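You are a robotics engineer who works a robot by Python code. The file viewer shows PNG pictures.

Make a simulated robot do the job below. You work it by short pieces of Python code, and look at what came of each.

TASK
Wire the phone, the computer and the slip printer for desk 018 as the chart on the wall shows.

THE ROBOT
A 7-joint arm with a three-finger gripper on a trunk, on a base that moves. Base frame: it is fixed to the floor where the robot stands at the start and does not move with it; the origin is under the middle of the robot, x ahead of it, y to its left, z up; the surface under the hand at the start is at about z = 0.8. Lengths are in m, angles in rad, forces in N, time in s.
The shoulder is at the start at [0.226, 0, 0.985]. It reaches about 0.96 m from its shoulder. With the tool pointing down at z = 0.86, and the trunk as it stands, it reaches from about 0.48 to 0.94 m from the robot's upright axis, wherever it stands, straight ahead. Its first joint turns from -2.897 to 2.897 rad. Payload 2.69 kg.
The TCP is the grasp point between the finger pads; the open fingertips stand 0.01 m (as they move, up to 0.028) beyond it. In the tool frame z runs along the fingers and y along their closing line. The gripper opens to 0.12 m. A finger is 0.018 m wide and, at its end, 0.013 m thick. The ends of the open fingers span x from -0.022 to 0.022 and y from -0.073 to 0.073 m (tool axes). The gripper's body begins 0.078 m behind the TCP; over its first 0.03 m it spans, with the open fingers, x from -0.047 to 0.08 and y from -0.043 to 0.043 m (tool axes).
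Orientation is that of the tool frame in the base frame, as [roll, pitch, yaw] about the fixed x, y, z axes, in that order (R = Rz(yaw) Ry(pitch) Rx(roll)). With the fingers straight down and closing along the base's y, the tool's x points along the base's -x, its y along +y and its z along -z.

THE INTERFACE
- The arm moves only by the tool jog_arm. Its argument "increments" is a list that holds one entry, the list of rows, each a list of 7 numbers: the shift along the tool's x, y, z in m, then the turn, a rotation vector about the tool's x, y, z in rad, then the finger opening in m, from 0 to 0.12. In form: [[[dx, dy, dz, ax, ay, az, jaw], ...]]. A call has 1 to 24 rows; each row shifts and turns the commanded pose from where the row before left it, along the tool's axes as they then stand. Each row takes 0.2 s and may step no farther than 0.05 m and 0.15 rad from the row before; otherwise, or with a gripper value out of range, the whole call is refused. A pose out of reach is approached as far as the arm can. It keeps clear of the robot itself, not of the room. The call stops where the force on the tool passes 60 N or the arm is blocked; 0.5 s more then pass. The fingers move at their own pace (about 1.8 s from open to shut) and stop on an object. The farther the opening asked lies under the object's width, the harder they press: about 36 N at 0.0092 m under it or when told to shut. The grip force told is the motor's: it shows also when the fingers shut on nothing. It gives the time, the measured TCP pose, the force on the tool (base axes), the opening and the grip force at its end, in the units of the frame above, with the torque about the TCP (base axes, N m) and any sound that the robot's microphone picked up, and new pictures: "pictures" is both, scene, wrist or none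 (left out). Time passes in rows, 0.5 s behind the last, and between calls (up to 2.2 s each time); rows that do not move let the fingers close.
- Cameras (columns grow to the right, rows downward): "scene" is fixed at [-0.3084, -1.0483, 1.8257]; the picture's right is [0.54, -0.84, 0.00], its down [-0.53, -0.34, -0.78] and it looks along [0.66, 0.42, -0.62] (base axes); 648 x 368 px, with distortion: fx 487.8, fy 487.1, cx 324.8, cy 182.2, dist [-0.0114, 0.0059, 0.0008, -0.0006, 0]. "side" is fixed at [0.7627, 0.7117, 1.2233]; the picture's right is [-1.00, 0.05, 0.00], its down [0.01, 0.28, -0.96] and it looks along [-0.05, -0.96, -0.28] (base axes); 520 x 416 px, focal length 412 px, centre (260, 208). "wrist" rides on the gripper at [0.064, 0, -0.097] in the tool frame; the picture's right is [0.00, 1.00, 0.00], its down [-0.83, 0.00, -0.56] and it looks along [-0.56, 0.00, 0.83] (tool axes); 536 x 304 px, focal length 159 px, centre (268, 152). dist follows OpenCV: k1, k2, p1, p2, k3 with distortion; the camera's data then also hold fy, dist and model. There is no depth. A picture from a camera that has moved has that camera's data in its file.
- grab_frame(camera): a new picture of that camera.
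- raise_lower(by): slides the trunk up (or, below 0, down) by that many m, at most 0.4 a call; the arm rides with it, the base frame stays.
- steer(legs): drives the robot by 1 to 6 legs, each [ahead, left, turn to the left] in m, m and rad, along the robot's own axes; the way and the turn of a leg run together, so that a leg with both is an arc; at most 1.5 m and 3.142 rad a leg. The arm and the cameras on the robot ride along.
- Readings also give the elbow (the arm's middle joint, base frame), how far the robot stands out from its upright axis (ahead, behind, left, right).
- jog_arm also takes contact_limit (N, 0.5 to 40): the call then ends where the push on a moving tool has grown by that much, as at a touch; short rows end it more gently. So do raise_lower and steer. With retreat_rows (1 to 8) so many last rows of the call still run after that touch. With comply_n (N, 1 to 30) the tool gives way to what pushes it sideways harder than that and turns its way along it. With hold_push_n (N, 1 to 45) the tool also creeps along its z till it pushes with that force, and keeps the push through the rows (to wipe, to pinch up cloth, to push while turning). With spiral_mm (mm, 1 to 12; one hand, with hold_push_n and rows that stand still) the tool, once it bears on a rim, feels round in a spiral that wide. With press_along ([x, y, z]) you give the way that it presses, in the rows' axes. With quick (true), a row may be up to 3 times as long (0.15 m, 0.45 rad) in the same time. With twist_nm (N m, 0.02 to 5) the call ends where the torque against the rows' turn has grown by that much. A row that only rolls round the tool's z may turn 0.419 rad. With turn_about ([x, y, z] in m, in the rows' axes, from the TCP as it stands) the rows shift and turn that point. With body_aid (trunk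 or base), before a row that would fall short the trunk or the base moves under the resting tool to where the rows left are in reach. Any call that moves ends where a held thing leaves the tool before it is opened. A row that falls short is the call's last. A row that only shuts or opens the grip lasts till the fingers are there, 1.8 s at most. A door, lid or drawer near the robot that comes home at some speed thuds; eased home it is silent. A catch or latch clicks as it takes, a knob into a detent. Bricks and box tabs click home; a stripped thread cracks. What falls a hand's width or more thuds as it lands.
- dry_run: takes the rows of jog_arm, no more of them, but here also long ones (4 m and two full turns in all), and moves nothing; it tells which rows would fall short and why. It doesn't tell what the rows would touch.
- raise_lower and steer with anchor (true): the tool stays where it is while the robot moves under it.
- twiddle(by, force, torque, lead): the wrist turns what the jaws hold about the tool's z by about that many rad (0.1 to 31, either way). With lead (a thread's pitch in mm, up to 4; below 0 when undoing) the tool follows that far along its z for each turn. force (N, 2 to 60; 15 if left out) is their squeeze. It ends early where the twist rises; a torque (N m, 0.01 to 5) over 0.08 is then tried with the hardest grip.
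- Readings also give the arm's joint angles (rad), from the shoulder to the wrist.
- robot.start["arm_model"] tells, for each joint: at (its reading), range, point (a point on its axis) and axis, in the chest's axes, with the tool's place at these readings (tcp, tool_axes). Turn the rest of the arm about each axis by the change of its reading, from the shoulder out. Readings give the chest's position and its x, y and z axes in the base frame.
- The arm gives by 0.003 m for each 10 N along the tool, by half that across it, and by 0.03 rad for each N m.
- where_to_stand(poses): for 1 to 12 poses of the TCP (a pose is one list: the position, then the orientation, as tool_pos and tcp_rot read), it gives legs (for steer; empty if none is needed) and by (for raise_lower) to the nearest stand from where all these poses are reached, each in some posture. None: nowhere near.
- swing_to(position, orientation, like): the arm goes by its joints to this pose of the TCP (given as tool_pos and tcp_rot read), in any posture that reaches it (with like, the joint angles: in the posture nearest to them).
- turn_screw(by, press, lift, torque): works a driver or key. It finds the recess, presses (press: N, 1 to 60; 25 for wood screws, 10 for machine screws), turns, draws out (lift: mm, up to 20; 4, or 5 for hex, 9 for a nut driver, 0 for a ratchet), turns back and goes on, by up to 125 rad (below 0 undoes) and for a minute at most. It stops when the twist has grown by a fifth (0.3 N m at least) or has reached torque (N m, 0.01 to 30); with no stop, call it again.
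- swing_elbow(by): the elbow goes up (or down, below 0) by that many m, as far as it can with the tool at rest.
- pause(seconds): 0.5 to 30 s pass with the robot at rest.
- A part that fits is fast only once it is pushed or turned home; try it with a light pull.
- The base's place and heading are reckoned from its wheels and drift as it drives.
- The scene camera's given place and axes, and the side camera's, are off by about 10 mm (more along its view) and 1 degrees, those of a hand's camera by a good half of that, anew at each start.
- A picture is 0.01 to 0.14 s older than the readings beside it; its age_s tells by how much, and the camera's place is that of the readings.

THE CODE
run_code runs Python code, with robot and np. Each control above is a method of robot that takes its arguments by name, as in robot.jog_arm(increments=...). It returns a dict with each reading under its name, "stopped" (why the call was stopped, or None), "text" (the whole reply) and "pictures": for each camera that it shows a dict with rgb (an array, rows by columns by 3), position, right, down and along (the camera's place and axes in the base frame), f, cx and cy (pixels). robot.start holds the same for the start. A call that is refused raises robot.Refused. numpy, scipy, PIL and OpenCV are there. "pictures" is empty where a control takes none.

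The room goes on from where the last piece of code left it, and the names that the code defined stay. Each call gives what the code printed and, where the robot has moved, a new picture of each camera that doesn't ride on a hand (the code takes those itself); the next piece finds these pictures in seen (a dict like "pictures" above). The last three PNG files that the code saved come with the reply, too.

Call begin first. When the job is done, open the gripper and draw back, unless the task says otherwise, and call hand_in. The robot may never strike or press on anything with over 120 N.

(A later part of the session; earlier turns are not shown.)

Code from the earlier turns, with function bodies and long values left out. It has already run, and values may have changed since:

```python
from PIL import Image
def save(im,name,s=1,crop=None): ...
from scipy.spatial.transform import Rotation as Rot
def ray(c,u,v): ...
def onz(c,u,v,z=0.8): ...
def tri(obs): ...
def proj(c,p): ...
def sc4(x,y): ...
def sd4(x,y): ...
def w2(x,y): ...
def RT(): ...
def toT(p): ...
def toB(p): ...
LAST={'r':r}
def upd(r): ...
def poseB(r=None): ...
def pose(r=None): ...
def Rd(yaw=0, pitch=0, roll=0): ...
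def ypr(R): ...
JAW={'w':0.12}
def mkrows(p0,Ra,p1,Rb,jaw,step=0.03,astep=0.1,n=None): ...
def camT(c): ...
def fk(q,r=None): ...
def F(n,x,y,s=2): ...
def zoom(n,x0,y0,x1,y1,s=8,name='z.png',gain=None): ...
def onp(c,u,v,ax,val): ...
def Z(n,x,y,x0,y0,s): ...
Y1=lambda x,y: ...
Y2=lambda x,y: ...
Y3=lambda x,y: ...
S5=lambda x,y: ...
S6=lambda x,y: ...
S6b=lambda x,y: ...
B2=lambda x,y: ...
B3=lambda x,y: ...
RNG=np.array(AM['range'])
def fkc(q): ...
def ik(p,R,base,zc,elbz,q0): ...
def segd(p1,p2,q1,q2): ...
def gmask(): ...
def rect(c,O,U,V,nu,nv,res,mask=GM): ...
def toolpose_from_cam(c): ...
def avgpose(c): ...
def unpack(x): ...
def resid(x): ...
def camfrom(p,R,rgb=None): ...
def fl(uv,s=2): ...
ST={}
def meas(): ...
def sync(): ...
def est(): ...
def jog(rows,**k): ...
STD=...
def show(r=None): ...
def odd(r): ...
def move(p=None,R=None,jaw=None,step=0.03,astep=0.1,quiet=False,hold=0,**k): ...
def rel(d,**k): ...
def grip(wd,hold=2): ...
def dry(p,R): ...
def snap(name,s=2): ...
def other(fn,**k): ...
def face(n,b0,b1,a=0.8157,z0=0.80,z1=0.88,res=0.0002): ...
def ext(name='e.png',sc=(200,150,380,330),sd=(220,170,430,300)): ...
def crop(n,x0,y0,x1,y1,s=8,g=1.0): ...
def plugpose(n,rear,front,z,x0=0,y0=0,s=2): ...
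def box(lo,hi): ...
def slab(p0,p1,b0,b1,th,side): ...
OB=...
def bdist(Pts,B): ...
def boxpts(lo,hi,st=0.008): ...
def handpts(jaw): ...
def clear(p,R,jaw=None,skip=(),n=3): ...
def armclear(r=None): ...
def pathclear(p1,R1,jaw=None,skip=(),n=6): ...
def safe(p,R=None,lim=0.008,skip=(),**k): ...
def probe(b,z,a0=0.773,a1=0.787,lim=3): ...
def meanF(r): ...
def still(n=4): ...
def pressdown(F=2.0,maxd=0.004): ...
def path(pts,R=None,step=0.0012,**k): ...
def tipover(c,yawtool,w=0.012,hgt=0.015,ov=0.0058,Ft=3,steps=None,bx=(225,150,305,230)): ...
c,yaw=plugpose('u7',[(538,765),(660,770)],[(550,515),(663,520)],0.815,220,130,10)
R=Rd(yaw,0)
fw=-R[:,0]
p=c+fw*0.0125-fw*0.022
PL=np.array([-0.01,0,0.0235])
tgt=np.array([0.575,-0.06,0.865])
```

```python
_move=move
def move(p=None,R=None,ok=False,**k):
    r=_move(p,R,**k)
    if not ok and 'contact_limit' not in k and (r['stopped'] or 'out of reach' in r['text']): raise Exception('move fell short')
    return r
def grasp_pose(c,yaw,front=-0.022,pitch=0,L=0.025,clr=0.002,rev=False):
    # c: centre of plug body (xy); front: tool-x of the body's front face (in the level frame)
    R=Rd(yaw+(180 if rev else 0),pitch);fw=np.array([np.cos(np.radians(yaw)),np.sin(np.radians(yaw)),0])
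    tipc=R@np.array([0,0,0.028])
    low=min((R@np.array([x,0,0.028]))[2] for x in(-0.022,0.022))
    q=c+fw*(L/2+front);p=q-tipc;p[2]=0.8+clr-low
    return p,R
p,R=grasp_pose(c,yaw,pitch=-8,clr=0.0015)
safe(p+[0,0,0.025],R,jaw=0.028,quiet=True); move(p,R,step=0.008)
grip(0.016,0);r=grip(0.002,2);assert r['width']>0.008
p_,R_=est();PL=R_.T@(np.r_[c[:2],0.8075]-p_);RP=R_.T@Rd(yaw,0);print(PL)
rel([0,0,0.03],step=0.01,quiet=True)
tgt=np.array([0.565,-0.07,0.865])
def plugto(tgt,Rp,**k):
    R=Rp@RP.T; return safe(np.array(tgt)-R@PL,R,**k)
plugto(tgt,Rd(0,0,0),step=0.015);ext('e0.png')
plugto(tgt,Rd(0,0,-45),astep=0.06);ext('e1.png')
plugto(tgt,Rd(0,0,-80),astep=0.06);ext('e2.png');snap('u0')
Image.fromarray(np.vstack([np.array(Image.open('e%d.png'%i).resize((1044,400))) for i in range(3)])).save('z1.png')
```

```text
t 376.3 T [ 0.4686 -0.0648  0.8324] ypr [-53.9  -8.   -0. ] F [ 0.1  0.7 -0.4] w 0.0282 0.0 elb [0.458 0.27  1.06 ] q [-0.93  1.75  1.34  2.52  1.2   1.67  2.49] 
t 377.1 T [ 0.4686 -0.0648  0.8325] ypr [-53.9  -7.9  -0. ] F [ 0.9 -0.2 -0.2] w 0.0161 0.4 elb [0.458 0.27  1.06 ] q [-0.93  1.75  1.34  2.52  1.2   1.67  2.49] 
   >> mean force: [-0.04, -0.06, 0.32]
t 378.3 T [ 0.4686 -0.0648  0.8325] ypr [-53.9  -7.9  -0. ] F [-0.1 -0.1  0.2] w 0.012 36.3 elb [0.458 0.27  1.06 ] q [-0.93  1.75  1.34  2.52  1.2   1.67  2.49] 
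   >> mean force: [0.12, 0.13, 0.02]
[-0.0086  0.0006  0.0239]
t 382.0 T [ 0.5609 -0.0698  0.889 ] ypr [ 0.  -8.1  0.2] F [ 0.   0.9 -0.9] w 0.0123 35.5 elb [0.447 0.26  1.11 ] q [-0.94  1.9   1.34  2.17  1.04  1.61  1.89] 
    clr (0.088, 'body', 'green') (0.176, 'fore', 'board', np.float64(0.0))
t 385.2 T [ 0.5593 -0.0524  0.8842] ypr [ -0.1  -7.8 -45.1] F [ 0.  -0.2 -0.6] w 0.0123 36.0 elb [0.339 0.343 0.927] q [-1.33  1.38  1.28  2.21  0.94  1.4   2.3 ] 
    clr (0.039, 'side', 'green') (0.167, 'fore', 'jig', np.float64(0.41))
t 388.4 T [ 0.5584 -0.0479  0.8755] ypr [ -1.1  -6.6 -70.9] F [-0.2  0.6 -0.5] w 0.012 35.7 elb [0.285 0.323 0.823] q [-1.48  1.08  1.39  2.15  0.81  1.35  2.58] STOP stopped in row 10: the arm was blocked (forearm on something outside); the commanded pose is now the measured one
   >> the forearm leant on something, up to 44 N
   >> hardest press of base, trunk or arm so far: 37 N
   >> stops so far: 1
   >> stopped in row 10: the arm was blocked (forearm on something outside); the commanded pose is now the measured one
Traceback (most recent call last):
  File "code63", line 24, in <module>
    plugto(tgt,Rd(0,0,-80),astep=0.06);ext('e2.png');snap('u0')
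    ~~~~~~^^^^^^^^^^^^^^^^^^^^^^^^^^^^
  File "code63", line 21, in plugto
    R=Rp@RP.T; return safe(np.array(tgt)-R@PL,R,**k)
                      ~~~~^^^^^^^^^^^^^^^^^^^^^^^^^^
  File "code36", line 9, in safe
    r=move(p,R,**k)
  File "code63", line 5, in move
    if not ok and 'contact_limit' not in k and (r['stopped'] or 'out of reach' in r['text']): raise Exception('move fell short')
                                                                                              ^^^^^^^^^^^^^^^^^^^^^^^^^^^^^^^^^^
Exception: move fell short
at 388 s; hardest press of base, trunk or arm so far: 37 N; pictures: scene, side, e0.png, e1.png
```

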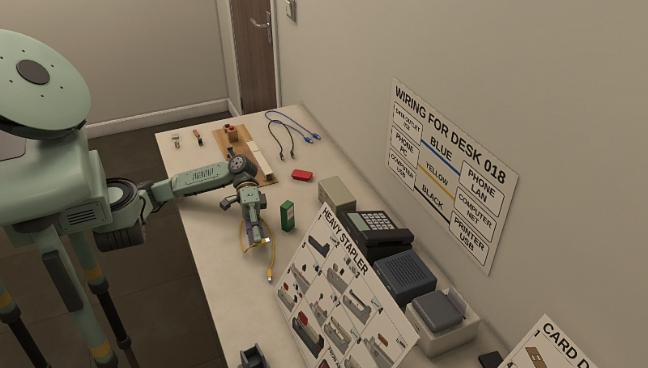

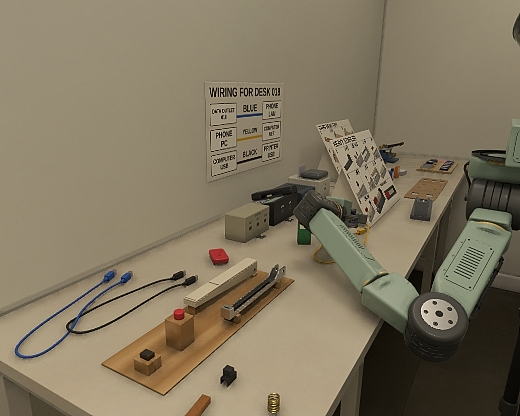

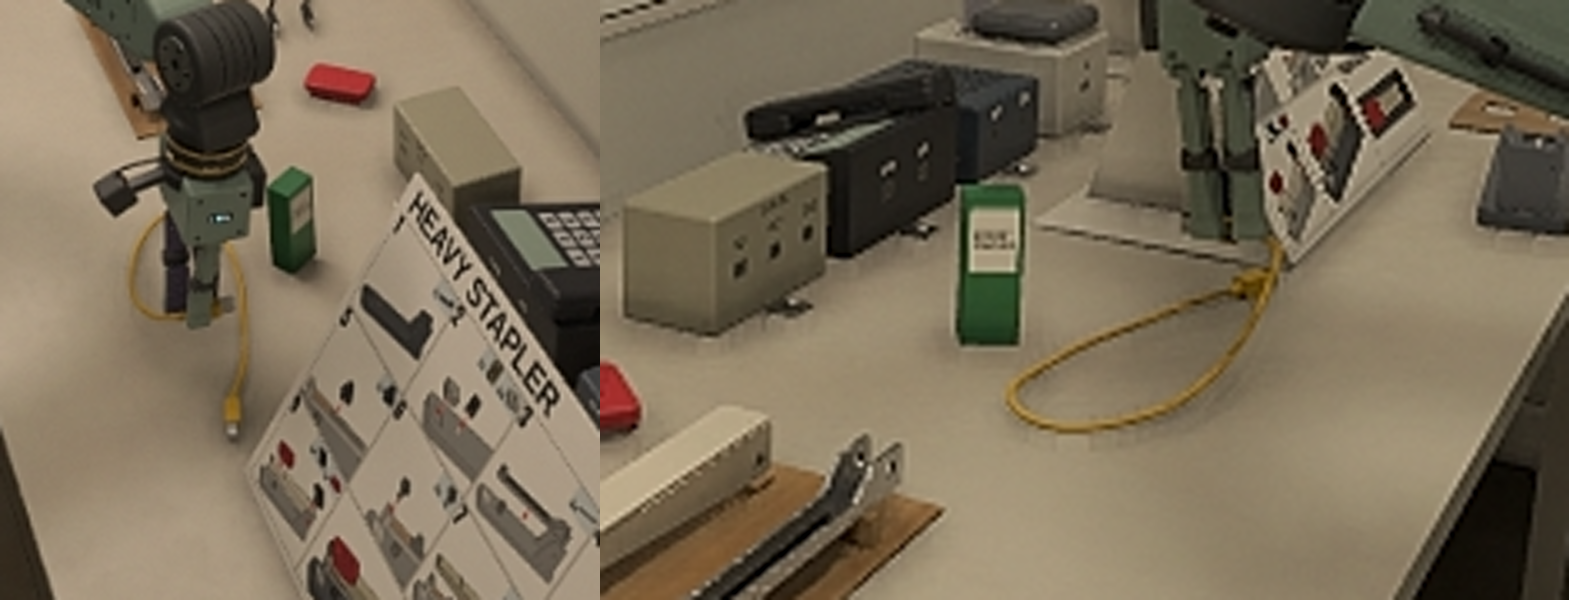

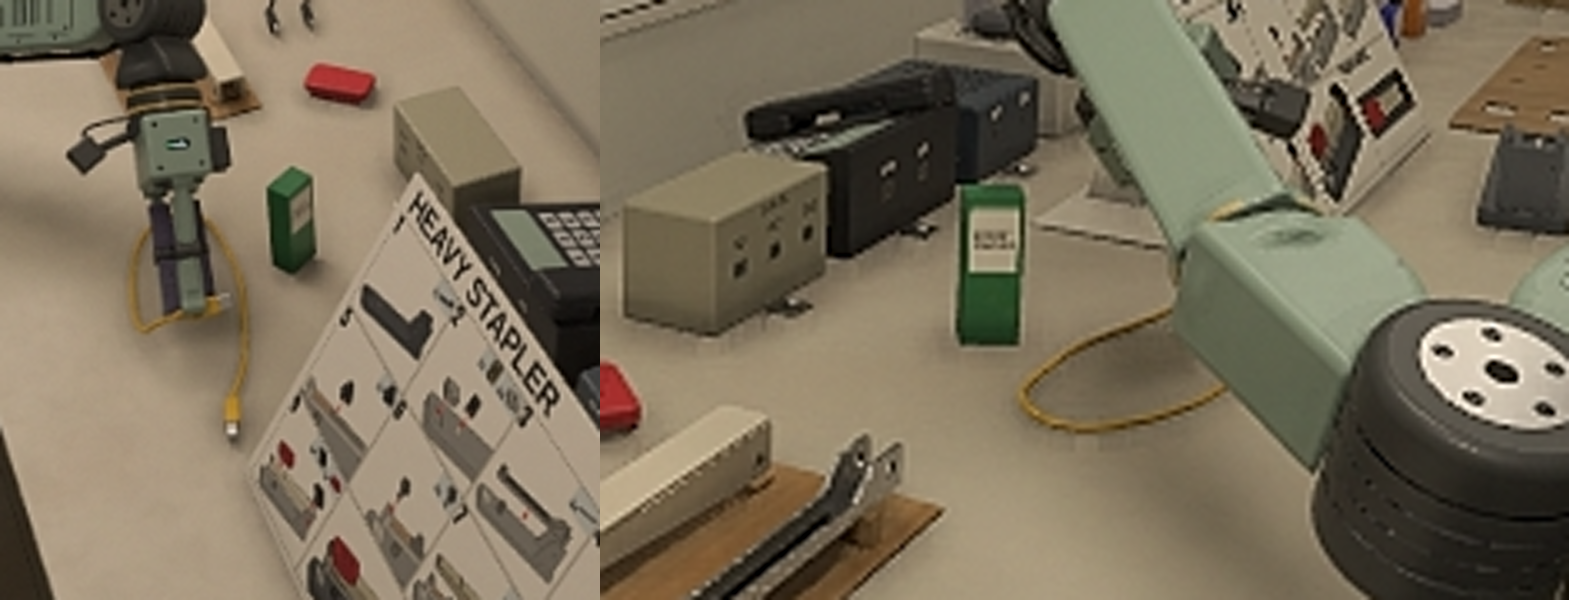

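```python
OB['table']=box((0.39,-1.5,0.76),(1.0,0.73,0.8))
_clear=clear
def clear(p,R,jaw=None,skip=(),n=3):
    out=[]
    for k,H in handpts(JAW['w'] if jaw is None else jaw).items():
        W=H@R.T+p
        for o,B in OB.items():
            if o not in skip and not(o=='table' and k=='fing'): out.append((round(float(bdist(W,B).min()),3),k,o))
    return sorted(out)[:n]
print(armclear())
r=other(robot.swing_elbow,by=0.18); print(armclear())
ext('e2.png');snap('u0')
```

```text
[(0.047, 'fore', 'table', np.float64(0.78)), (0.093, 'fore', 'jig', np.float64(0.16))]
t 389.9 T [ 0.5585 -0.0479  0.8754] ypr [ -1.1  -6.6 -70.9] F [ 0.5 -0.4 -0.2] w 0.012 35.7 elb [0.279 0.362 0.978] q [-1.5   1.54  1.68  2.15  0.42  1.08  3.  ] 
   >> out of reach, approached as far as the arm can: row 1
   >> hardest press of base, trunk or arm so far: 37 N
   >> stops so far: 1
[(0.107, 'fore', 'jig', np.float64(0.08)), (0.149, 'fore', 'green', np.float64(0.0))]
at 390 s; hardest press of base, trunk or arm so far: 37 N; pictures: scene, side, e2.png, u0.png
```

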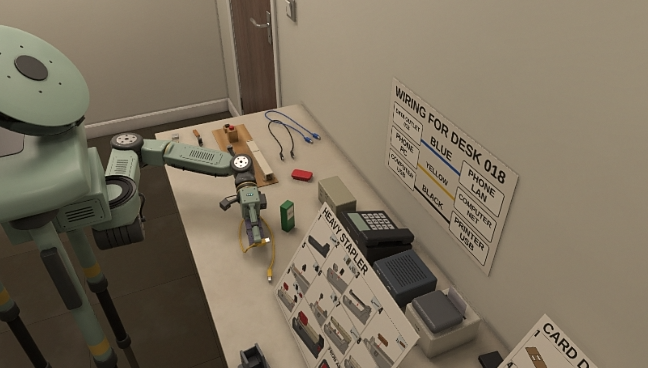

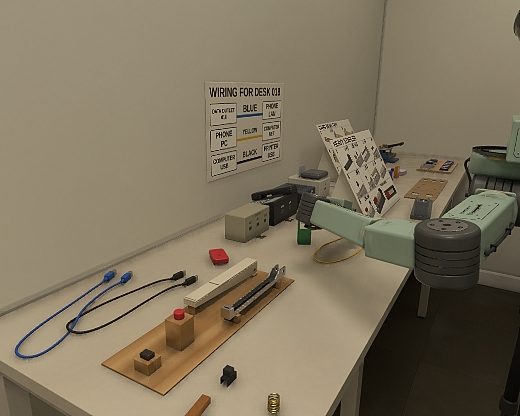

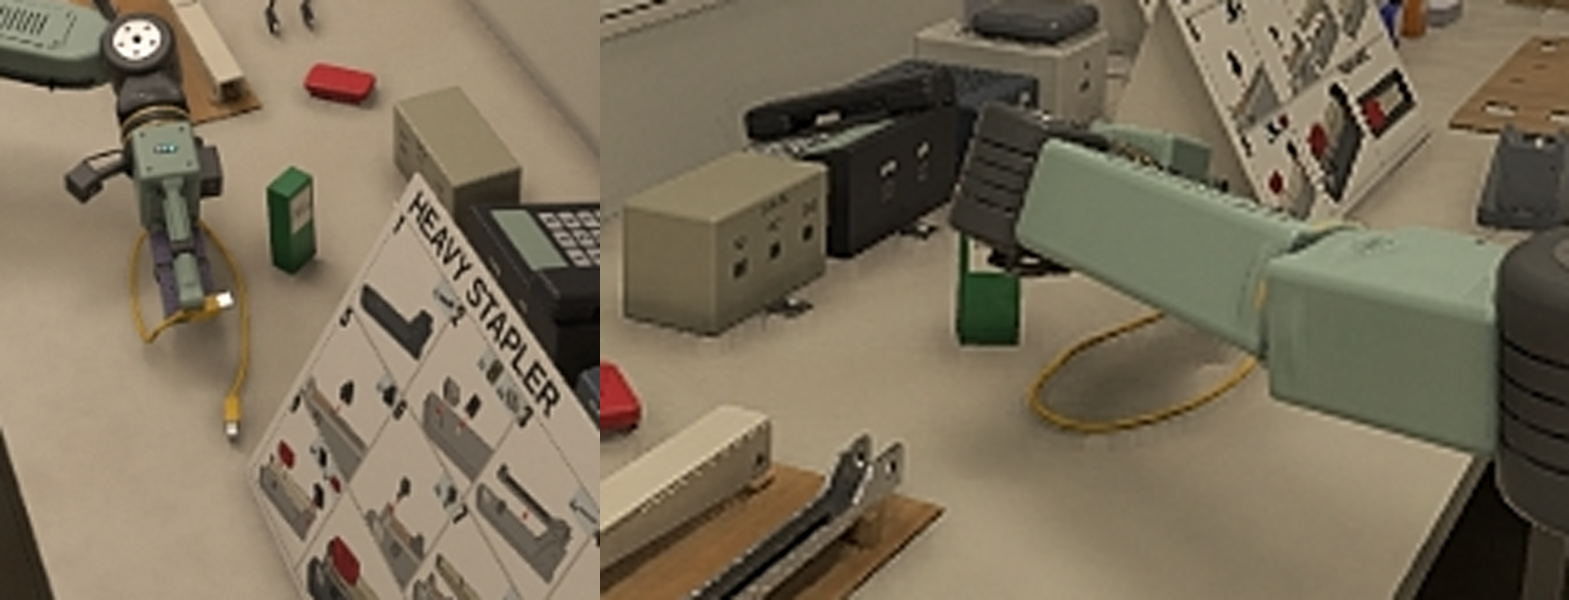

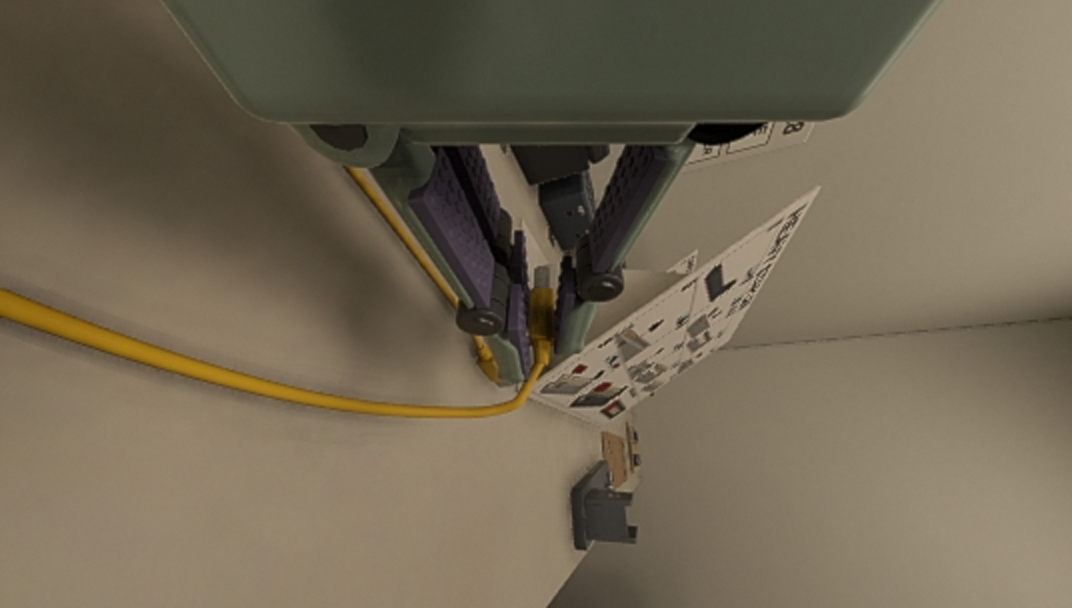

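```python
def jac(q):
    t,Rt,pts,axs=fkc(q);return np.array([np.r_[np.cross(a,t-p),a] for p,a in zip(pts,axs)]).T,t,Rt
MID=RNG.mean(1);HW=(RNG[:,1]-RNG[:,0])/2
def simq(q,dp,dR,n=30,kn=0.0,W=None):
    q=np.array(q,float);_,t0,Ra=jac(q);rv=Rot.from_matrix(dR).as_rotvec();out=[]
    for i in range(1,n+1):
        pt=t0+dp*i/n;Rt=Rot.from_rotvec(rv*i/n).as_matrix()@Ra
        for it in range(2):
            J,t,R=jac(q);e=np.r_[pt-t,Rot.from_matrix(Rt@R.T).as_rotvec()]
            Wi=np.eye(7) if W is None else np.diag(W)
            Jp=Wi@J.T@np.linalg.inv(J@Wi@J.T+1e-8*np.eye(6));dq=Jp@e
            if it==0: dq+=(np.eye(7)-Jp@J)@(-(q-MID)/HW**2)*kn/n
            q=q+dq
        out.append(q.copy())
    return out
D=[([-0.94,1.9,1.34,2.17,1.04,1.61,1.89],[-1.33,1.38,1.28,2.21,0.94,1.4,2.3]),([-1.33,1.38,1.28,2.21,0.94,1.4,2.3],[-1.48,1.08,1.39,2.15,0.81,1.35,2.58]),
([-0.82,1.91,1.42,2.04,1.2,1.54,-1.24],[-0.85,1.75,1.33,2.09,1.3,1.68,1.87]),([-0.67,1.96,1.03,2.27,1.04,1.93,0.47],[-1.09,1.88,1.35,1.35,1.49,1.83,1.66]),([-0.94,1.98,1.1,1.7,1.08,1.94,2.2],[-0.78,1.84,1.33,1.4,1.33,1.85,2.47]),([-0.17,1.88,1.04,1.76,1.1,1.8,1.73],[0.08,2.09,1.27,1.36,1.07,1.85,0.14])]
for qa,qb in D:
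    _,ta,Ra=jac(qa);_,tb,Rb=jac(qb)
    if abs(qa[6]-qb[6])>3: continue
    print(np.array(qb),[ (simq(qa,tb-ta,Rb@Ra.T,kn=kn)[-1]-qb).round(2) for kn in (0,0.2)])
```

```text
[-1.33  1.38  1.28  2.21  0.94  1.4   2.3 ] [array([ 0.  , -0.02, -0.01, -0.  ,  0.01,  0.01, -0.01]), array([ 0.01, -0.04, -0.02, -0.  ,  0.02,  0.03, -0.02])]
[-1.48  1.08  1.39  2.15  0.81  1.35  2.58] [array([ 0.01, -0.04, -0.03, -0.  ,  0.03,  0.03, -0.03]), array([ 0.01, -0.06, -0.04, -0.  ,  0.04,  0.04, -0.04])]
[-1.09  1.88  1.35  1.35  1.49  1.83  1.66] [array([ 0.05, -0.14, -0.18, -0.  ,  0.19,  0.15,  0.  ]), array([ 0.05, -0.14, -0.18, -0.  ,  0.19,  0.15,  0.  ])]
[-0.78  1.84  1.33  1.4   1.33  1.85  2.47] [array([-0.  ,  0.01,  0.01,  0.  , -0.01, -0.01,  0.  ]), array([ 0.  , -0.  , -0.01, -0.  ,  0.01,  0.  , -0.  ])]
[0.08 2.09 1.27 1.36 1.07 1.85 0.14] [array([-0.04,  0.14,  0.15,  0.  , -0.16, -0.12,  0.08]), array([-0.03,  0.12,  0.14,  0.  , -0.14, -0.11,  0.07])]
at 390 s; hardest press of base, trunk or arm so far: 37 N; pictures: none, as the robot has not moved
```

```python
def armpts(q,r=None):
    r=r or LAST['r'];t,Rt,pts,axs=fkc(q);C=RT().T@np.array(r['chest axes']).T;cp=toT(r['chest position'])
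    pts=[cp+C@x for x in pts];a5=C@axs[4];s=np.linspace(0,1,30)[:,None]
    fore=pts[5]-a5*0.36*s;rf=np.interp(s[:,0],[0,0.12,0.2,0.55,0.65,1],[0.045,0.042,0.038,0.044,0.052,0.055])
    up=pts[1]+(pts[3]-pts[1])*s;ru=np.interp(s[:,0],[0,0.2,0.8,1],[0.08,0.07,0.07,0.075])
    return fore,rf,up,ru,pts
def armclear(q=None):
    q=LAST['r']['joint angles'] if q is None else q
    fore,rf,up,ru,pts=armpts(q);out=[]
    for nm,W,rad in(('fore',fore,rf),('upper',up,ru)):
        for o,B in OB.items(): d=bdist(W,B)-rad;out.append((round(float(d.min()),3),nm,o,round(int(d.argmin())/29,2)))
    return sorted(out)[:2]
def predict(p1,R1,q=None,frm=None,n=12):
    p0,Ra=frm or est();r=LAST['r'];C=RT().T@np.array(r['chest axes']).T
    return simq(r['joint angles'] if q is None else q,C.T@(np.array(p1)-p0),C.T@R1@Ra.T@C,n=n)
def safe(p,R=None,lim=0.008,alim=0.02,skip=(),chunk=(0.16,0.55),**k):
    R=est()[1] if R is None else R;p=np.array(p,float);quiet=k.pop('quiet',False)
    c=pathclear(p,R,k.get('jaw'),skip)
    if c[0]<lim: raise Exception('hand clearance %s'%(c,))
    p0,Ra=est();rv=Rot.from_matrix(Ra.T@R).as_rotvec()
    n=max(1,int(np.ceil(max(np.linalg.norm(p-p0)/chunk[0],np.linalg.norm(rv)/chunk[1]))))
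    a=min(armclear(q)[0] for q in predict(p,R))
    if a[0]<alim: raise Exception('arm clearance (whole) %s'%(a,))
    for i in range(1,n+1):
        pi,Ri=p0+(p-p0)*i/n,Ra@Rot.from_rotvec(rv*i/n).as_matrix()
        a=min(armclear(q)[0] for q in predict(pi,Ri,n=5))
        if a[0]<alim: raise Exception('arm clearance %s'%(a,))
        r=move(pi,Ri,quiet=quiet or i<n,**k)
        if r['stopped']: break
    if not quiet: print('    clr',c,armclear()[0])
    return r
p_,R_=est();print(p_+R_@PL)
safe(p_+[0,0,-0.036],step=0.008);snap('u0',0)
grip(0.022,1);snap('u1',0)
grip(0.034,3);snap('u2',0)
Image.fromarray(np.hstack([crop(n,215,110,305,220,5,1.6) for n in('u0','u1','u2')])).save('z1.png');ext(sc=(225,205,295,275))
```

```text
[ 0.5638 -0.0713  0.8667]
t 391.4 T [ 0.56   -0.0472  0.8401] ypr [ -1.3  -6.6 -71. ] F [-0.4  0.3 -0.2] w 0.012 36.0 elb [0.281 0.356 0.912] q [-1.51  1.37  1.66  2.13  0.6   1.14  2.91] 
   >> hardest press of base, trunk or arm so far: 37 N
   >> stops so far: 1
    clr (0.023, 'body', 'table') (0.039, 'fore', 'jig', 0.1)
t 392.9 T [ 0.5601 -0.0472  0.8402] ypr [ -1.3  -6.5 -70.9] F [-0.5  0.6  1.3] w 0.022 0.0 elb [0.281 0.354 0.912] q [-1.51  1.37  1.66  2.13  0.6   1.13  2.91] 
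   >> mean force: [0.06, 0.01, 0.25]
   >> hardest press of base, trunk or arm so far: 37 N
   >> stops so far: 1
t 394.1 T [ 0.5601 -0.0472  0.8401] ypr [ -1.3  -6.5 -70.9] F [1.3 0.4 0. ] w 0.0339 0.1 elb [0.281 0.354 0.912] q [-1.51  1.37  1.66  2.13  0.6   1.13  2.91] 
   >> mean force: [0.21, -0.05, -0.12]
   >> hardest press of base, trunk or arm so far: 37 N
   >> stops so far: 1
at 394 s; hardest press of base, trunk or arm so far: 37 N; pictures: scene, side, z1.png, e.png
```

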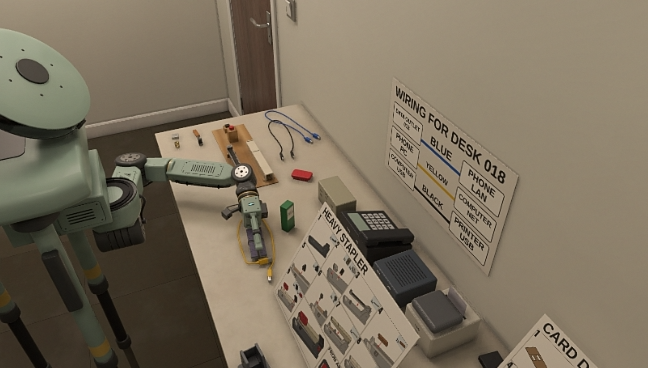

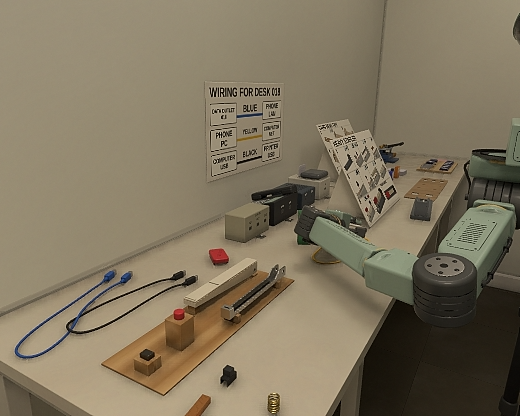

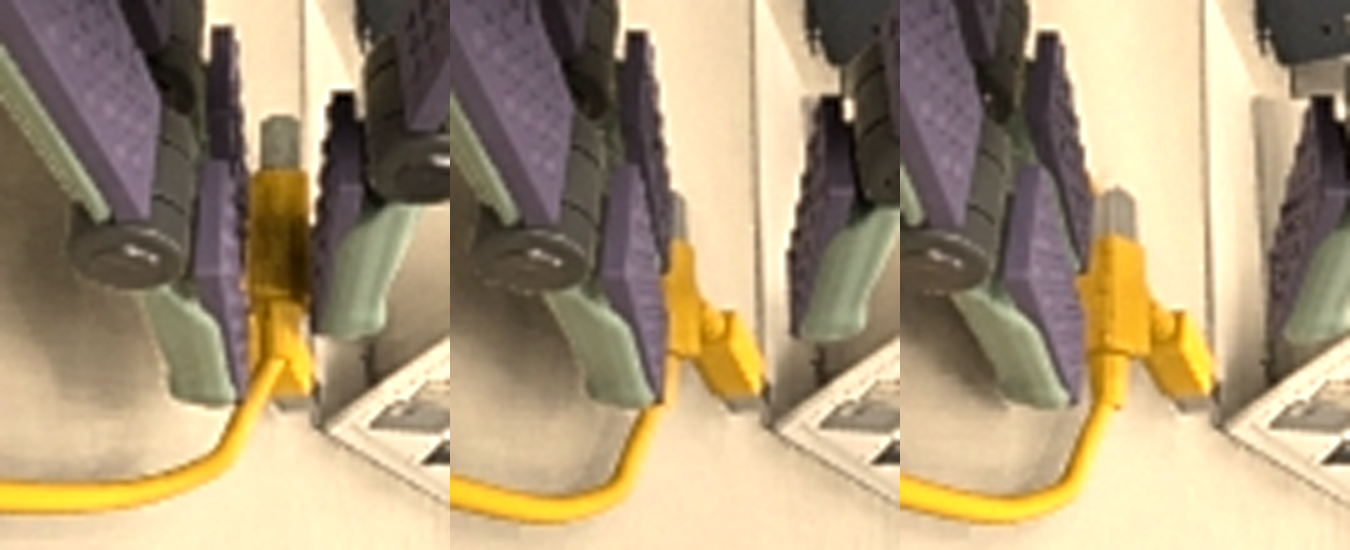

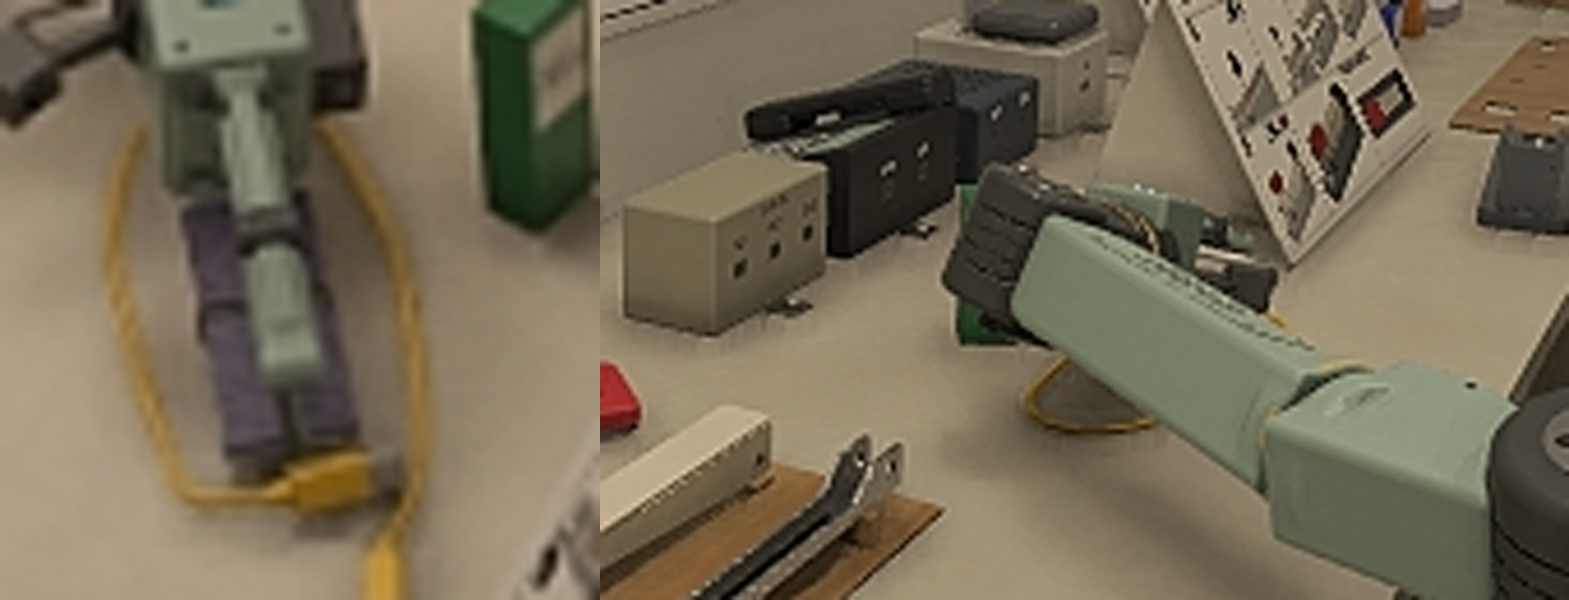

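```python
STD=STD+('hardest press','stops so far')
safe(est()[0]+[0,0.005,0.07],step=0.015,quiet=True)
safe([0.555,-0.07,0.90],Rd(0,0,0),astep=0.08,jaw=0.06)
safe([0.56,-0.085,0.862],Rd(0,0,0)); snap('u7'); zoom('u7',220,130,320,230,10,'z1.png',99.9)
```

```text
t 400.2 T [ 0.5551 -0.0688  0.9002] ypr [ 0.1 -0.1  0. ] F [ 0.3 -0.6 -0.5] w 0.0601 0.1 elb [0.42  0.265 1.152] q [-1.02  2.    1.31  2.28  1.08  1.48  1.87] 
    clr (0.045, 'side', 'green') (0.161, 'fore', 'board', 0.0)
t 401.1 T [ 0.5611 -0.0859  0.8629] ypr [ 0.1  0.  -0.1] F [0.5 1.1 0.1] w 0.0601 0.1 elb [0.455 0.261 1.099] q [-0.93  1.86  1.36  2.29  1.21  1.53  1.77] 
    clr (0.066, 'fing', 'board') (0.134, 'fore', 'board', 0.0)
at 401 s; hardest press of base, trunk or arm so far: 37 N; pictures: scene, side, u7.png, z1.png
```

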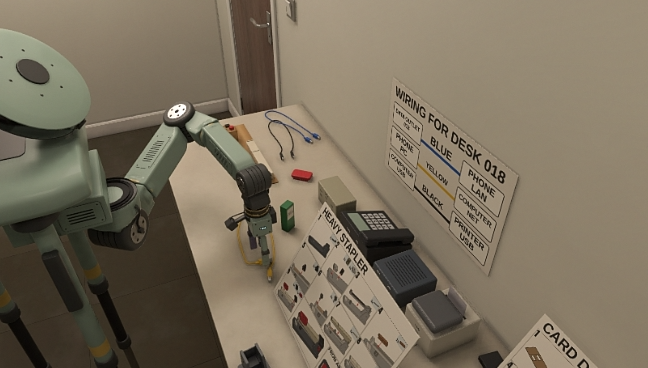

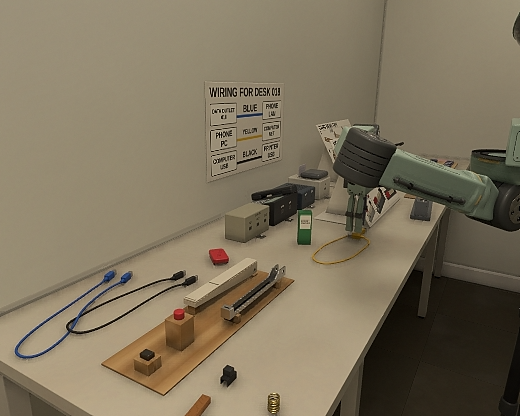

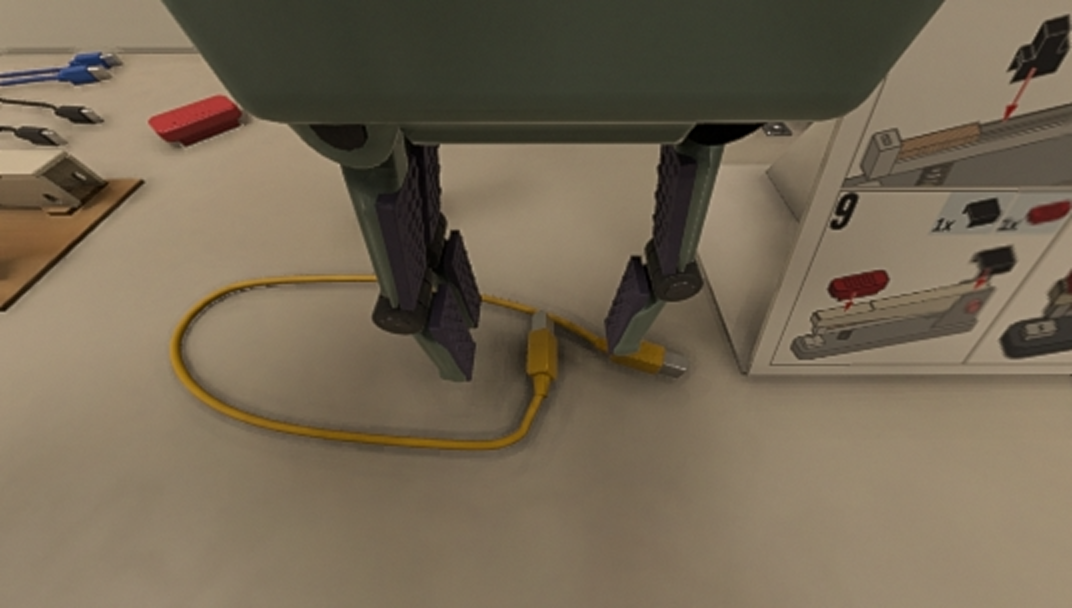

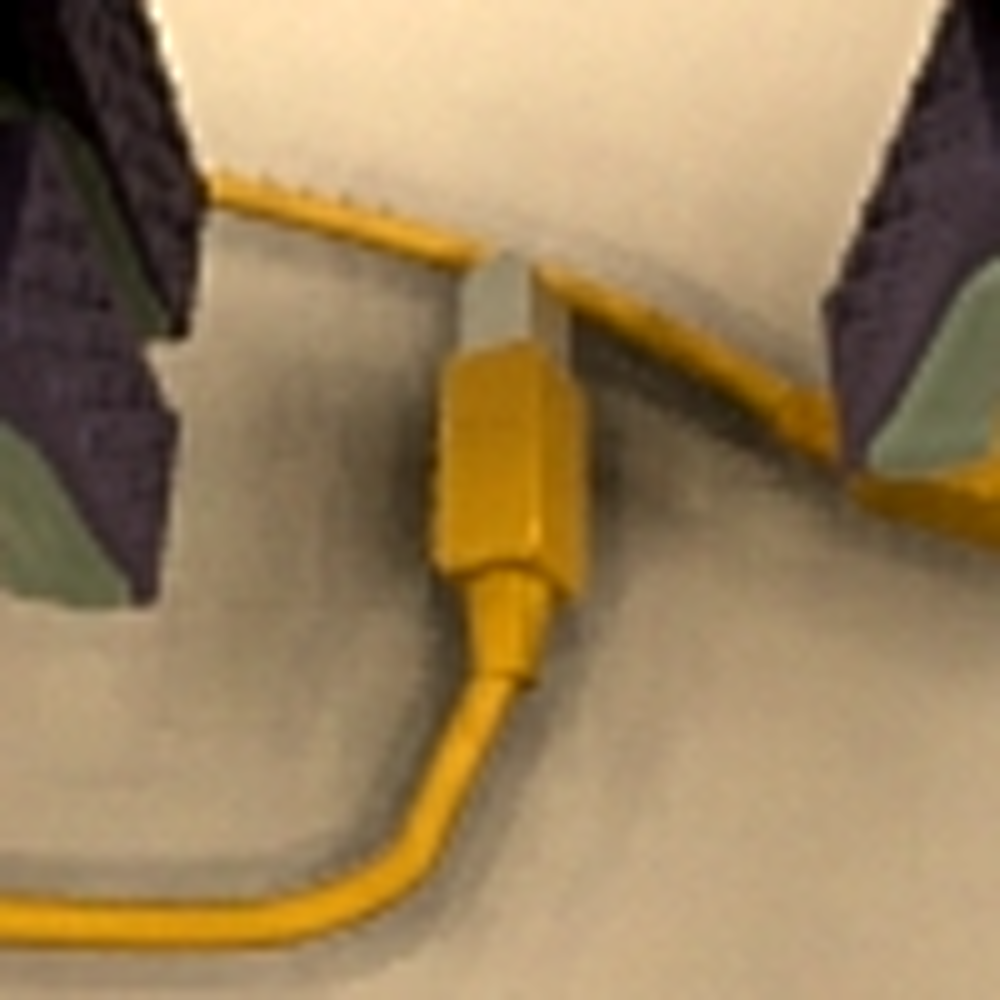

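```python
ridge=[onz(*Z('u7',x,y,220,130,10),0.8186) for x,y in[(537,550),(537,347)]];print(ridge)
c=np.mean(ridge,0);g=0.06
p=c+np.array([0,g/2-0.008,0]);p[2]=0.8+0.0135+0.0258
safe(p+[0,0,0.015],Rd(0),jaw=g,quiet=True);move(p,step=0.005,quiet=True)
bx=(250,135,340,215);snap('u',0);ims=[crop('u',*bx,4,1.5)]
for du,dz in [(5,0),(3,0),(3,0),(3,0.5),(3,1),(3,1),(-10,-8)]:
    f=meanF(jog([[0,du/2000,dz/2000,0,0,0,g]]*2+[[0,0,0,0,0,0,g]]*3));print(f.round(1),ST['pm']);snap('u',0);ims.append(crop('u',*bx,4,1.5))
Image.fromarray(np.vstack([np.hstack(ims[i:i+4]) for i in range(0,len(ims),4)])).save('z1.png')
```

```text
[array([ 0.5515, -0.089 ,  0.8186]), array([ 0.5748, -0.0892,  0.8186])]
[0.2 0.2 0. ] [ 0.562  -0.0619  0.8398]
[ 0.3 -0.2  0.3] [ 0.5624 -0.0584  0.839 ]
[-0.3  0.1  0.2] [ 0.5634 -0.0567  0.8399]
[-0.4  0.2  0.4] [ 0.5631 -0.0532  0.8399]
[-0.5 -0.5 -0. ] [ 0.563  -0.0496  0.839 ]
[-0.  -0.1  0.2] [ 0.5634 -0.0467  0.8365]
[ 0.4 -0.   0.1] [ 0.5632 -0.0572  0.8441]
at 410 s; hardest press of base, trunk or arm so far: 37 N; pictures: scene, side, z1.png
```

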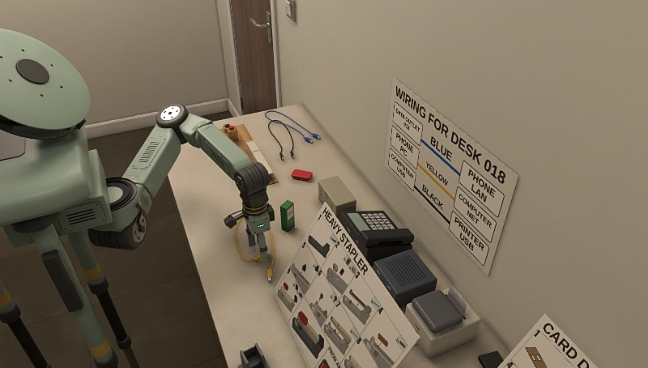

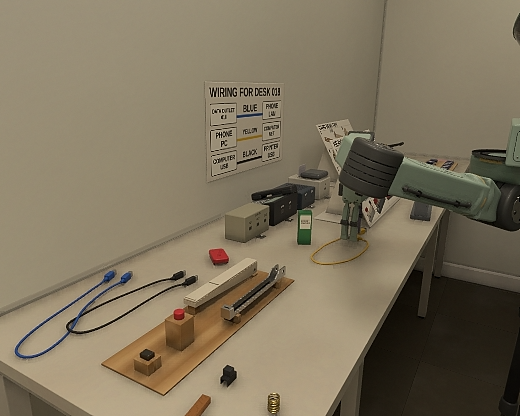

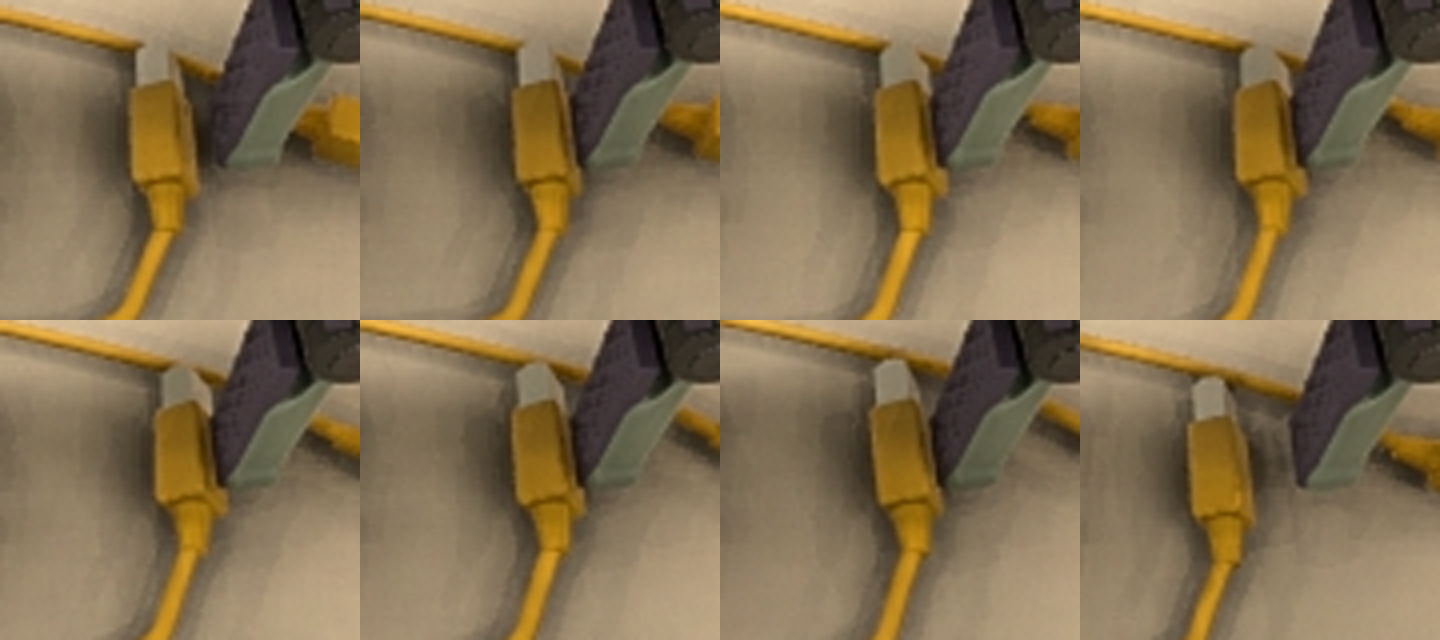

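```python
rel([0,0,0.02],quiet=True)
ridge=[onz(*Z('u',x-1080,y-320,250,135,4),0.8186) for x,y in[(1237,510),(1232,415)]];print(ridge)
c=np.mean(ridge,0);dv=ridge[1]-ridge[0];yaw=np.degrees(np.arctan2(dv[1],dv[0]));print(yaw)
R=Rd(yaw+90,0);p=c-R@np.array([0.012,0.0065,0]);p[2]=0.8186+0.0275
safe(p+[0,0,0.012],R,jaw=0.0,quiet=True);move(p,R,step=0.005,quiet=True)
for k in range(12):
    f=meanF(jog([[0,0,0.0005,0,0,0,0]]+[[0]*7]*5))[2]
    if f>2: break
print(k,ST['pm'],f)
bx=(225,150,305,230);snap('u',0);ims=[crop('u',*bx,4,1.5)]
al=np.radians([25,35,45,55,65,75,85,92]);U_=19.2*np.sin(al-np.radians(38.7));Z_=19.2*np.cos(al-np.radians(38.7))
for du,dz in zip(np.diff(U_),-np.diff(Z_)):
    f=meanF(jog([[-du/2000,0,dz/2000,0,0,0,0]]*2+[[0]*7]*4));print(f.round(1),ST['pm']);snap('u',0);ims.append(crop('u',*bx,4,1.5))
Image.fromarray(np.vstack([np.hstack(ims[i:i+4]) for i in range(0,len(ims),4)])).save('z1.png')
```

```text
[array([ 0.5492, -0.074 ,  0.8186]), array([ 0.5741, -0.0743,  0.8186])]
-0.8235578749644167
6 [ 0.5678 -0.0621  0.8428] 2.47
[ 0.4 -0.9  4.3] [ 0.5688 -0.0597  0.8443]
[0.4 0.  6. ] [ 0.5684 -0.0552  0.8446]
[-1.2  0.6  5.4] [ 0.5678 -0.0516  0.8443]
[-1.2  2.1  7.1] [ 0.5682 -0.0489  0.8437]
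[-0.1  0.1  1.1] [ 0.5688 -0.0459  0.8388]
[-0.6  0.1  1.9] [ 0.5679 -0.0432  0.8378]
[-1.1 -1.5  5. ] [ 0.5673 -0.0429  0.8373]
at 435 s; hardest press of base, trunk or arm so far: 37 N; pictures: scene, side, z1.png
```

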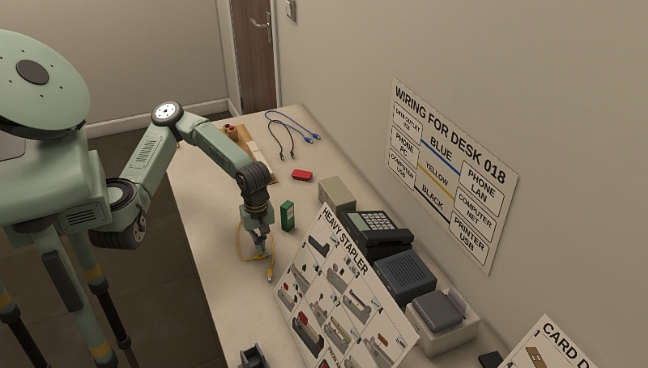

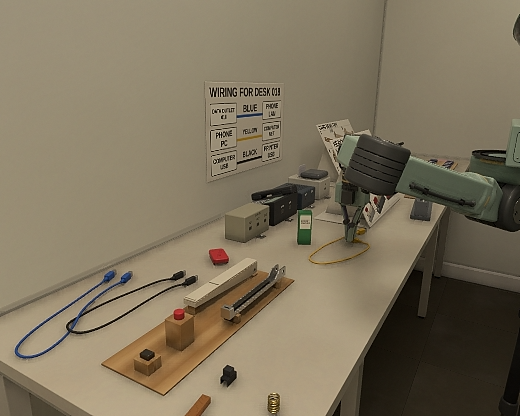

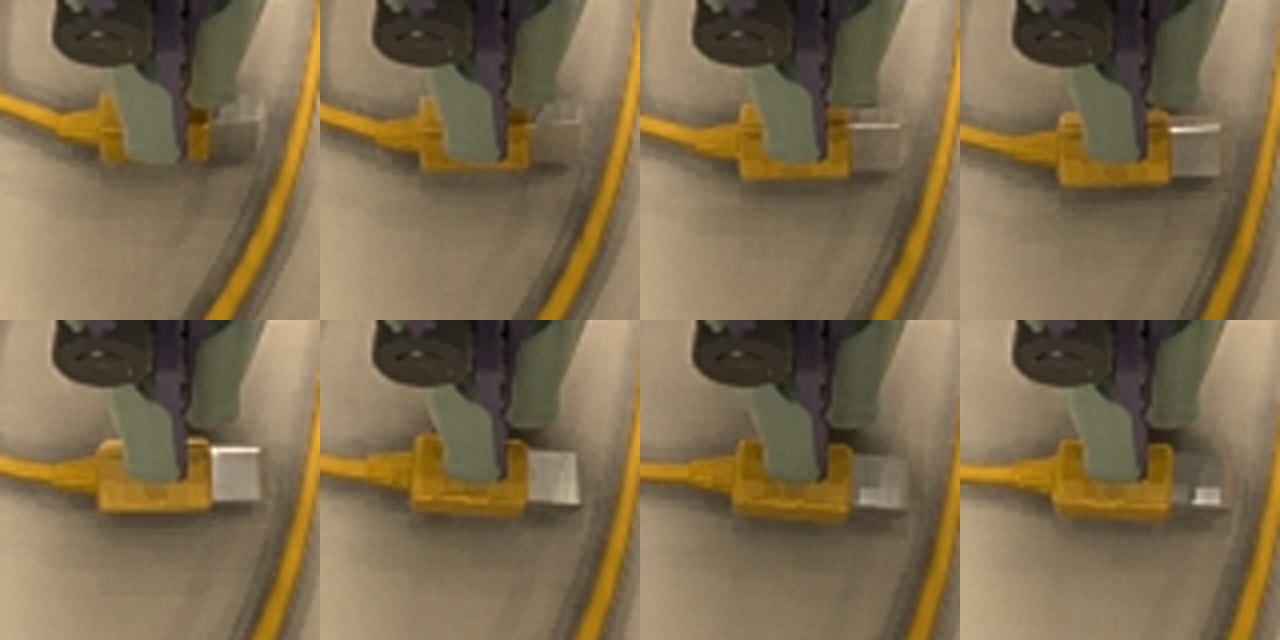

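```python
upd(robot.pause(seconds=8));ims=[]
for dz in (0.003,0.004,0.005,0.012):
    rel([0,0,dz],step=0.002,quiet=True);snap('u',0);ims.append(crop('u',*bx,4,1.5))
for i in range(4):
    upd(robot.pause(seconds=5));snap('u',0);ims.append(crop('u',*bx,4,1.5))
Image.fromarray(np.vstack([np.hstack(ims[i:i+4]) for i in range(0,len(ims),4)])).save('z1.png')
```

```text
at 467 s; hardest press of base, trunk or arm so far: 37 N; pictures: scene, side, z1.png
```

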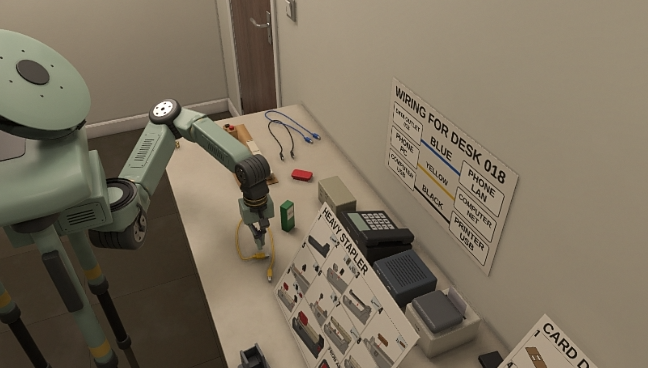

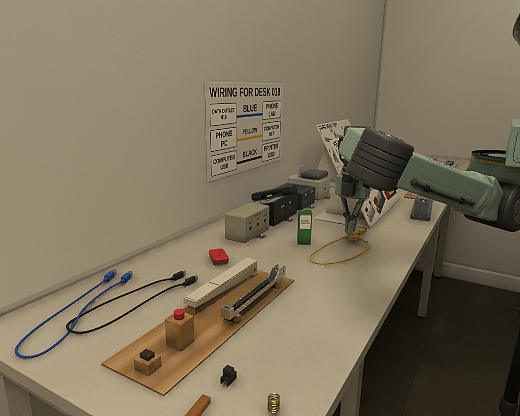

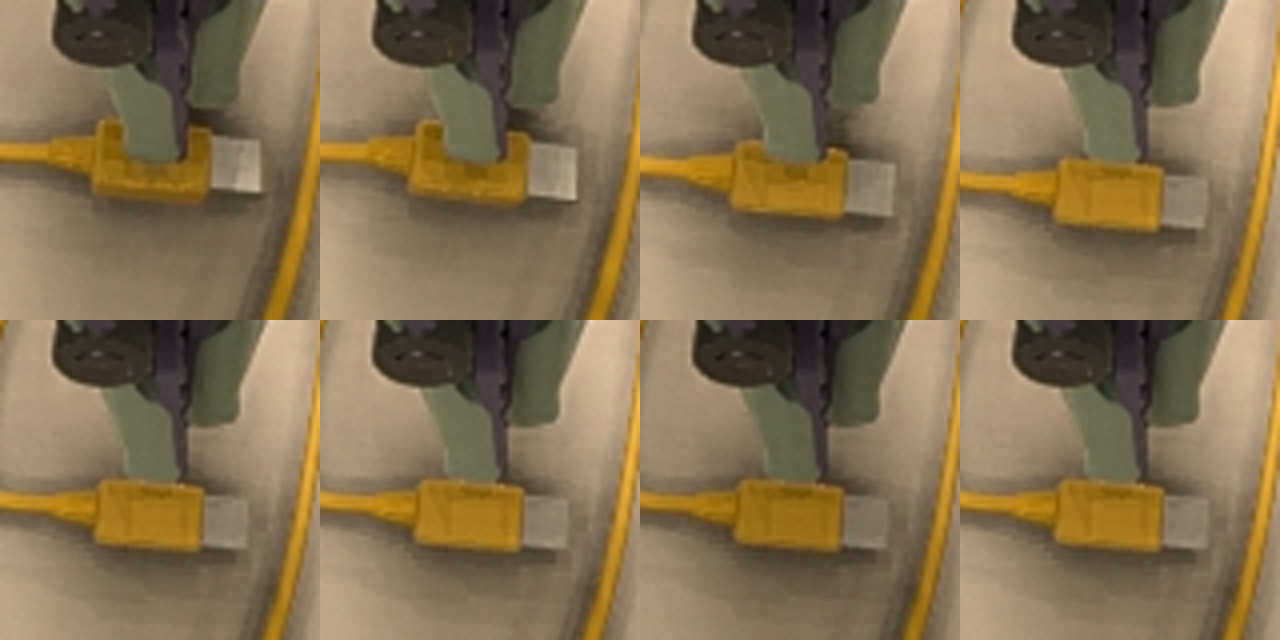

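```python
safe([0.56,-0.03,0.93],Rd(89,0),jaw=0.06,quiet=True)
safe([0.60,0.03,1.02],Rd(60,0))
other(robot.raise_lower,by=0.045)
other(robot.steer,legs=[[0.065,0.40,0]])
print(toT([*LAST['r']['robot x, y, heading'][:2],0]),LAST['r']['robot x, y, heading'],LAST['r']['trunk travel left (down, up)'])
snap('d1')
```

```text
t 470.0 T [0.6003 0.0307 1.0205] ypr [60.1 -0.1 -0.2] F [-0.9 -0.3 -0.5] w 0.0597 0.1 elb [0.388 0.296 1.129] q [-1.14  1.93  1.05  1.95  1.02  1.87  1.11] 
    clr (0.05, 'fing', 'green') (0.167, 'upper', 'table', 0.0)
t 471.1 T [0.6001 0.0305 1.0648] ypr [60.2  0.  -0.2] F [-0.   0.2  0.3] w 0.0597 0.0 elb [0.386 0.296 1.179] q [-1.14  1.94  1.05  1.96  1.02  1.87  1.11] 
t 475.0 T [0.6551 0.427  1.0656] ypr [60.3  0.  -0.2] F [-0.1  0.4  0.4] w 0.0597 0.0 elb [0.442 0.692 1.178] q [-1.14  1.94  1.05  1.95  1.02  1.87  1.11] 
[0.0525 0.3993 0.    ] [0.2667, 0.3018, -0.578] [-0.608, 0.005]
at 475 s; hardest press of base, trunk or arm so far: 37 N; pictures: scene, side, d1.png
```

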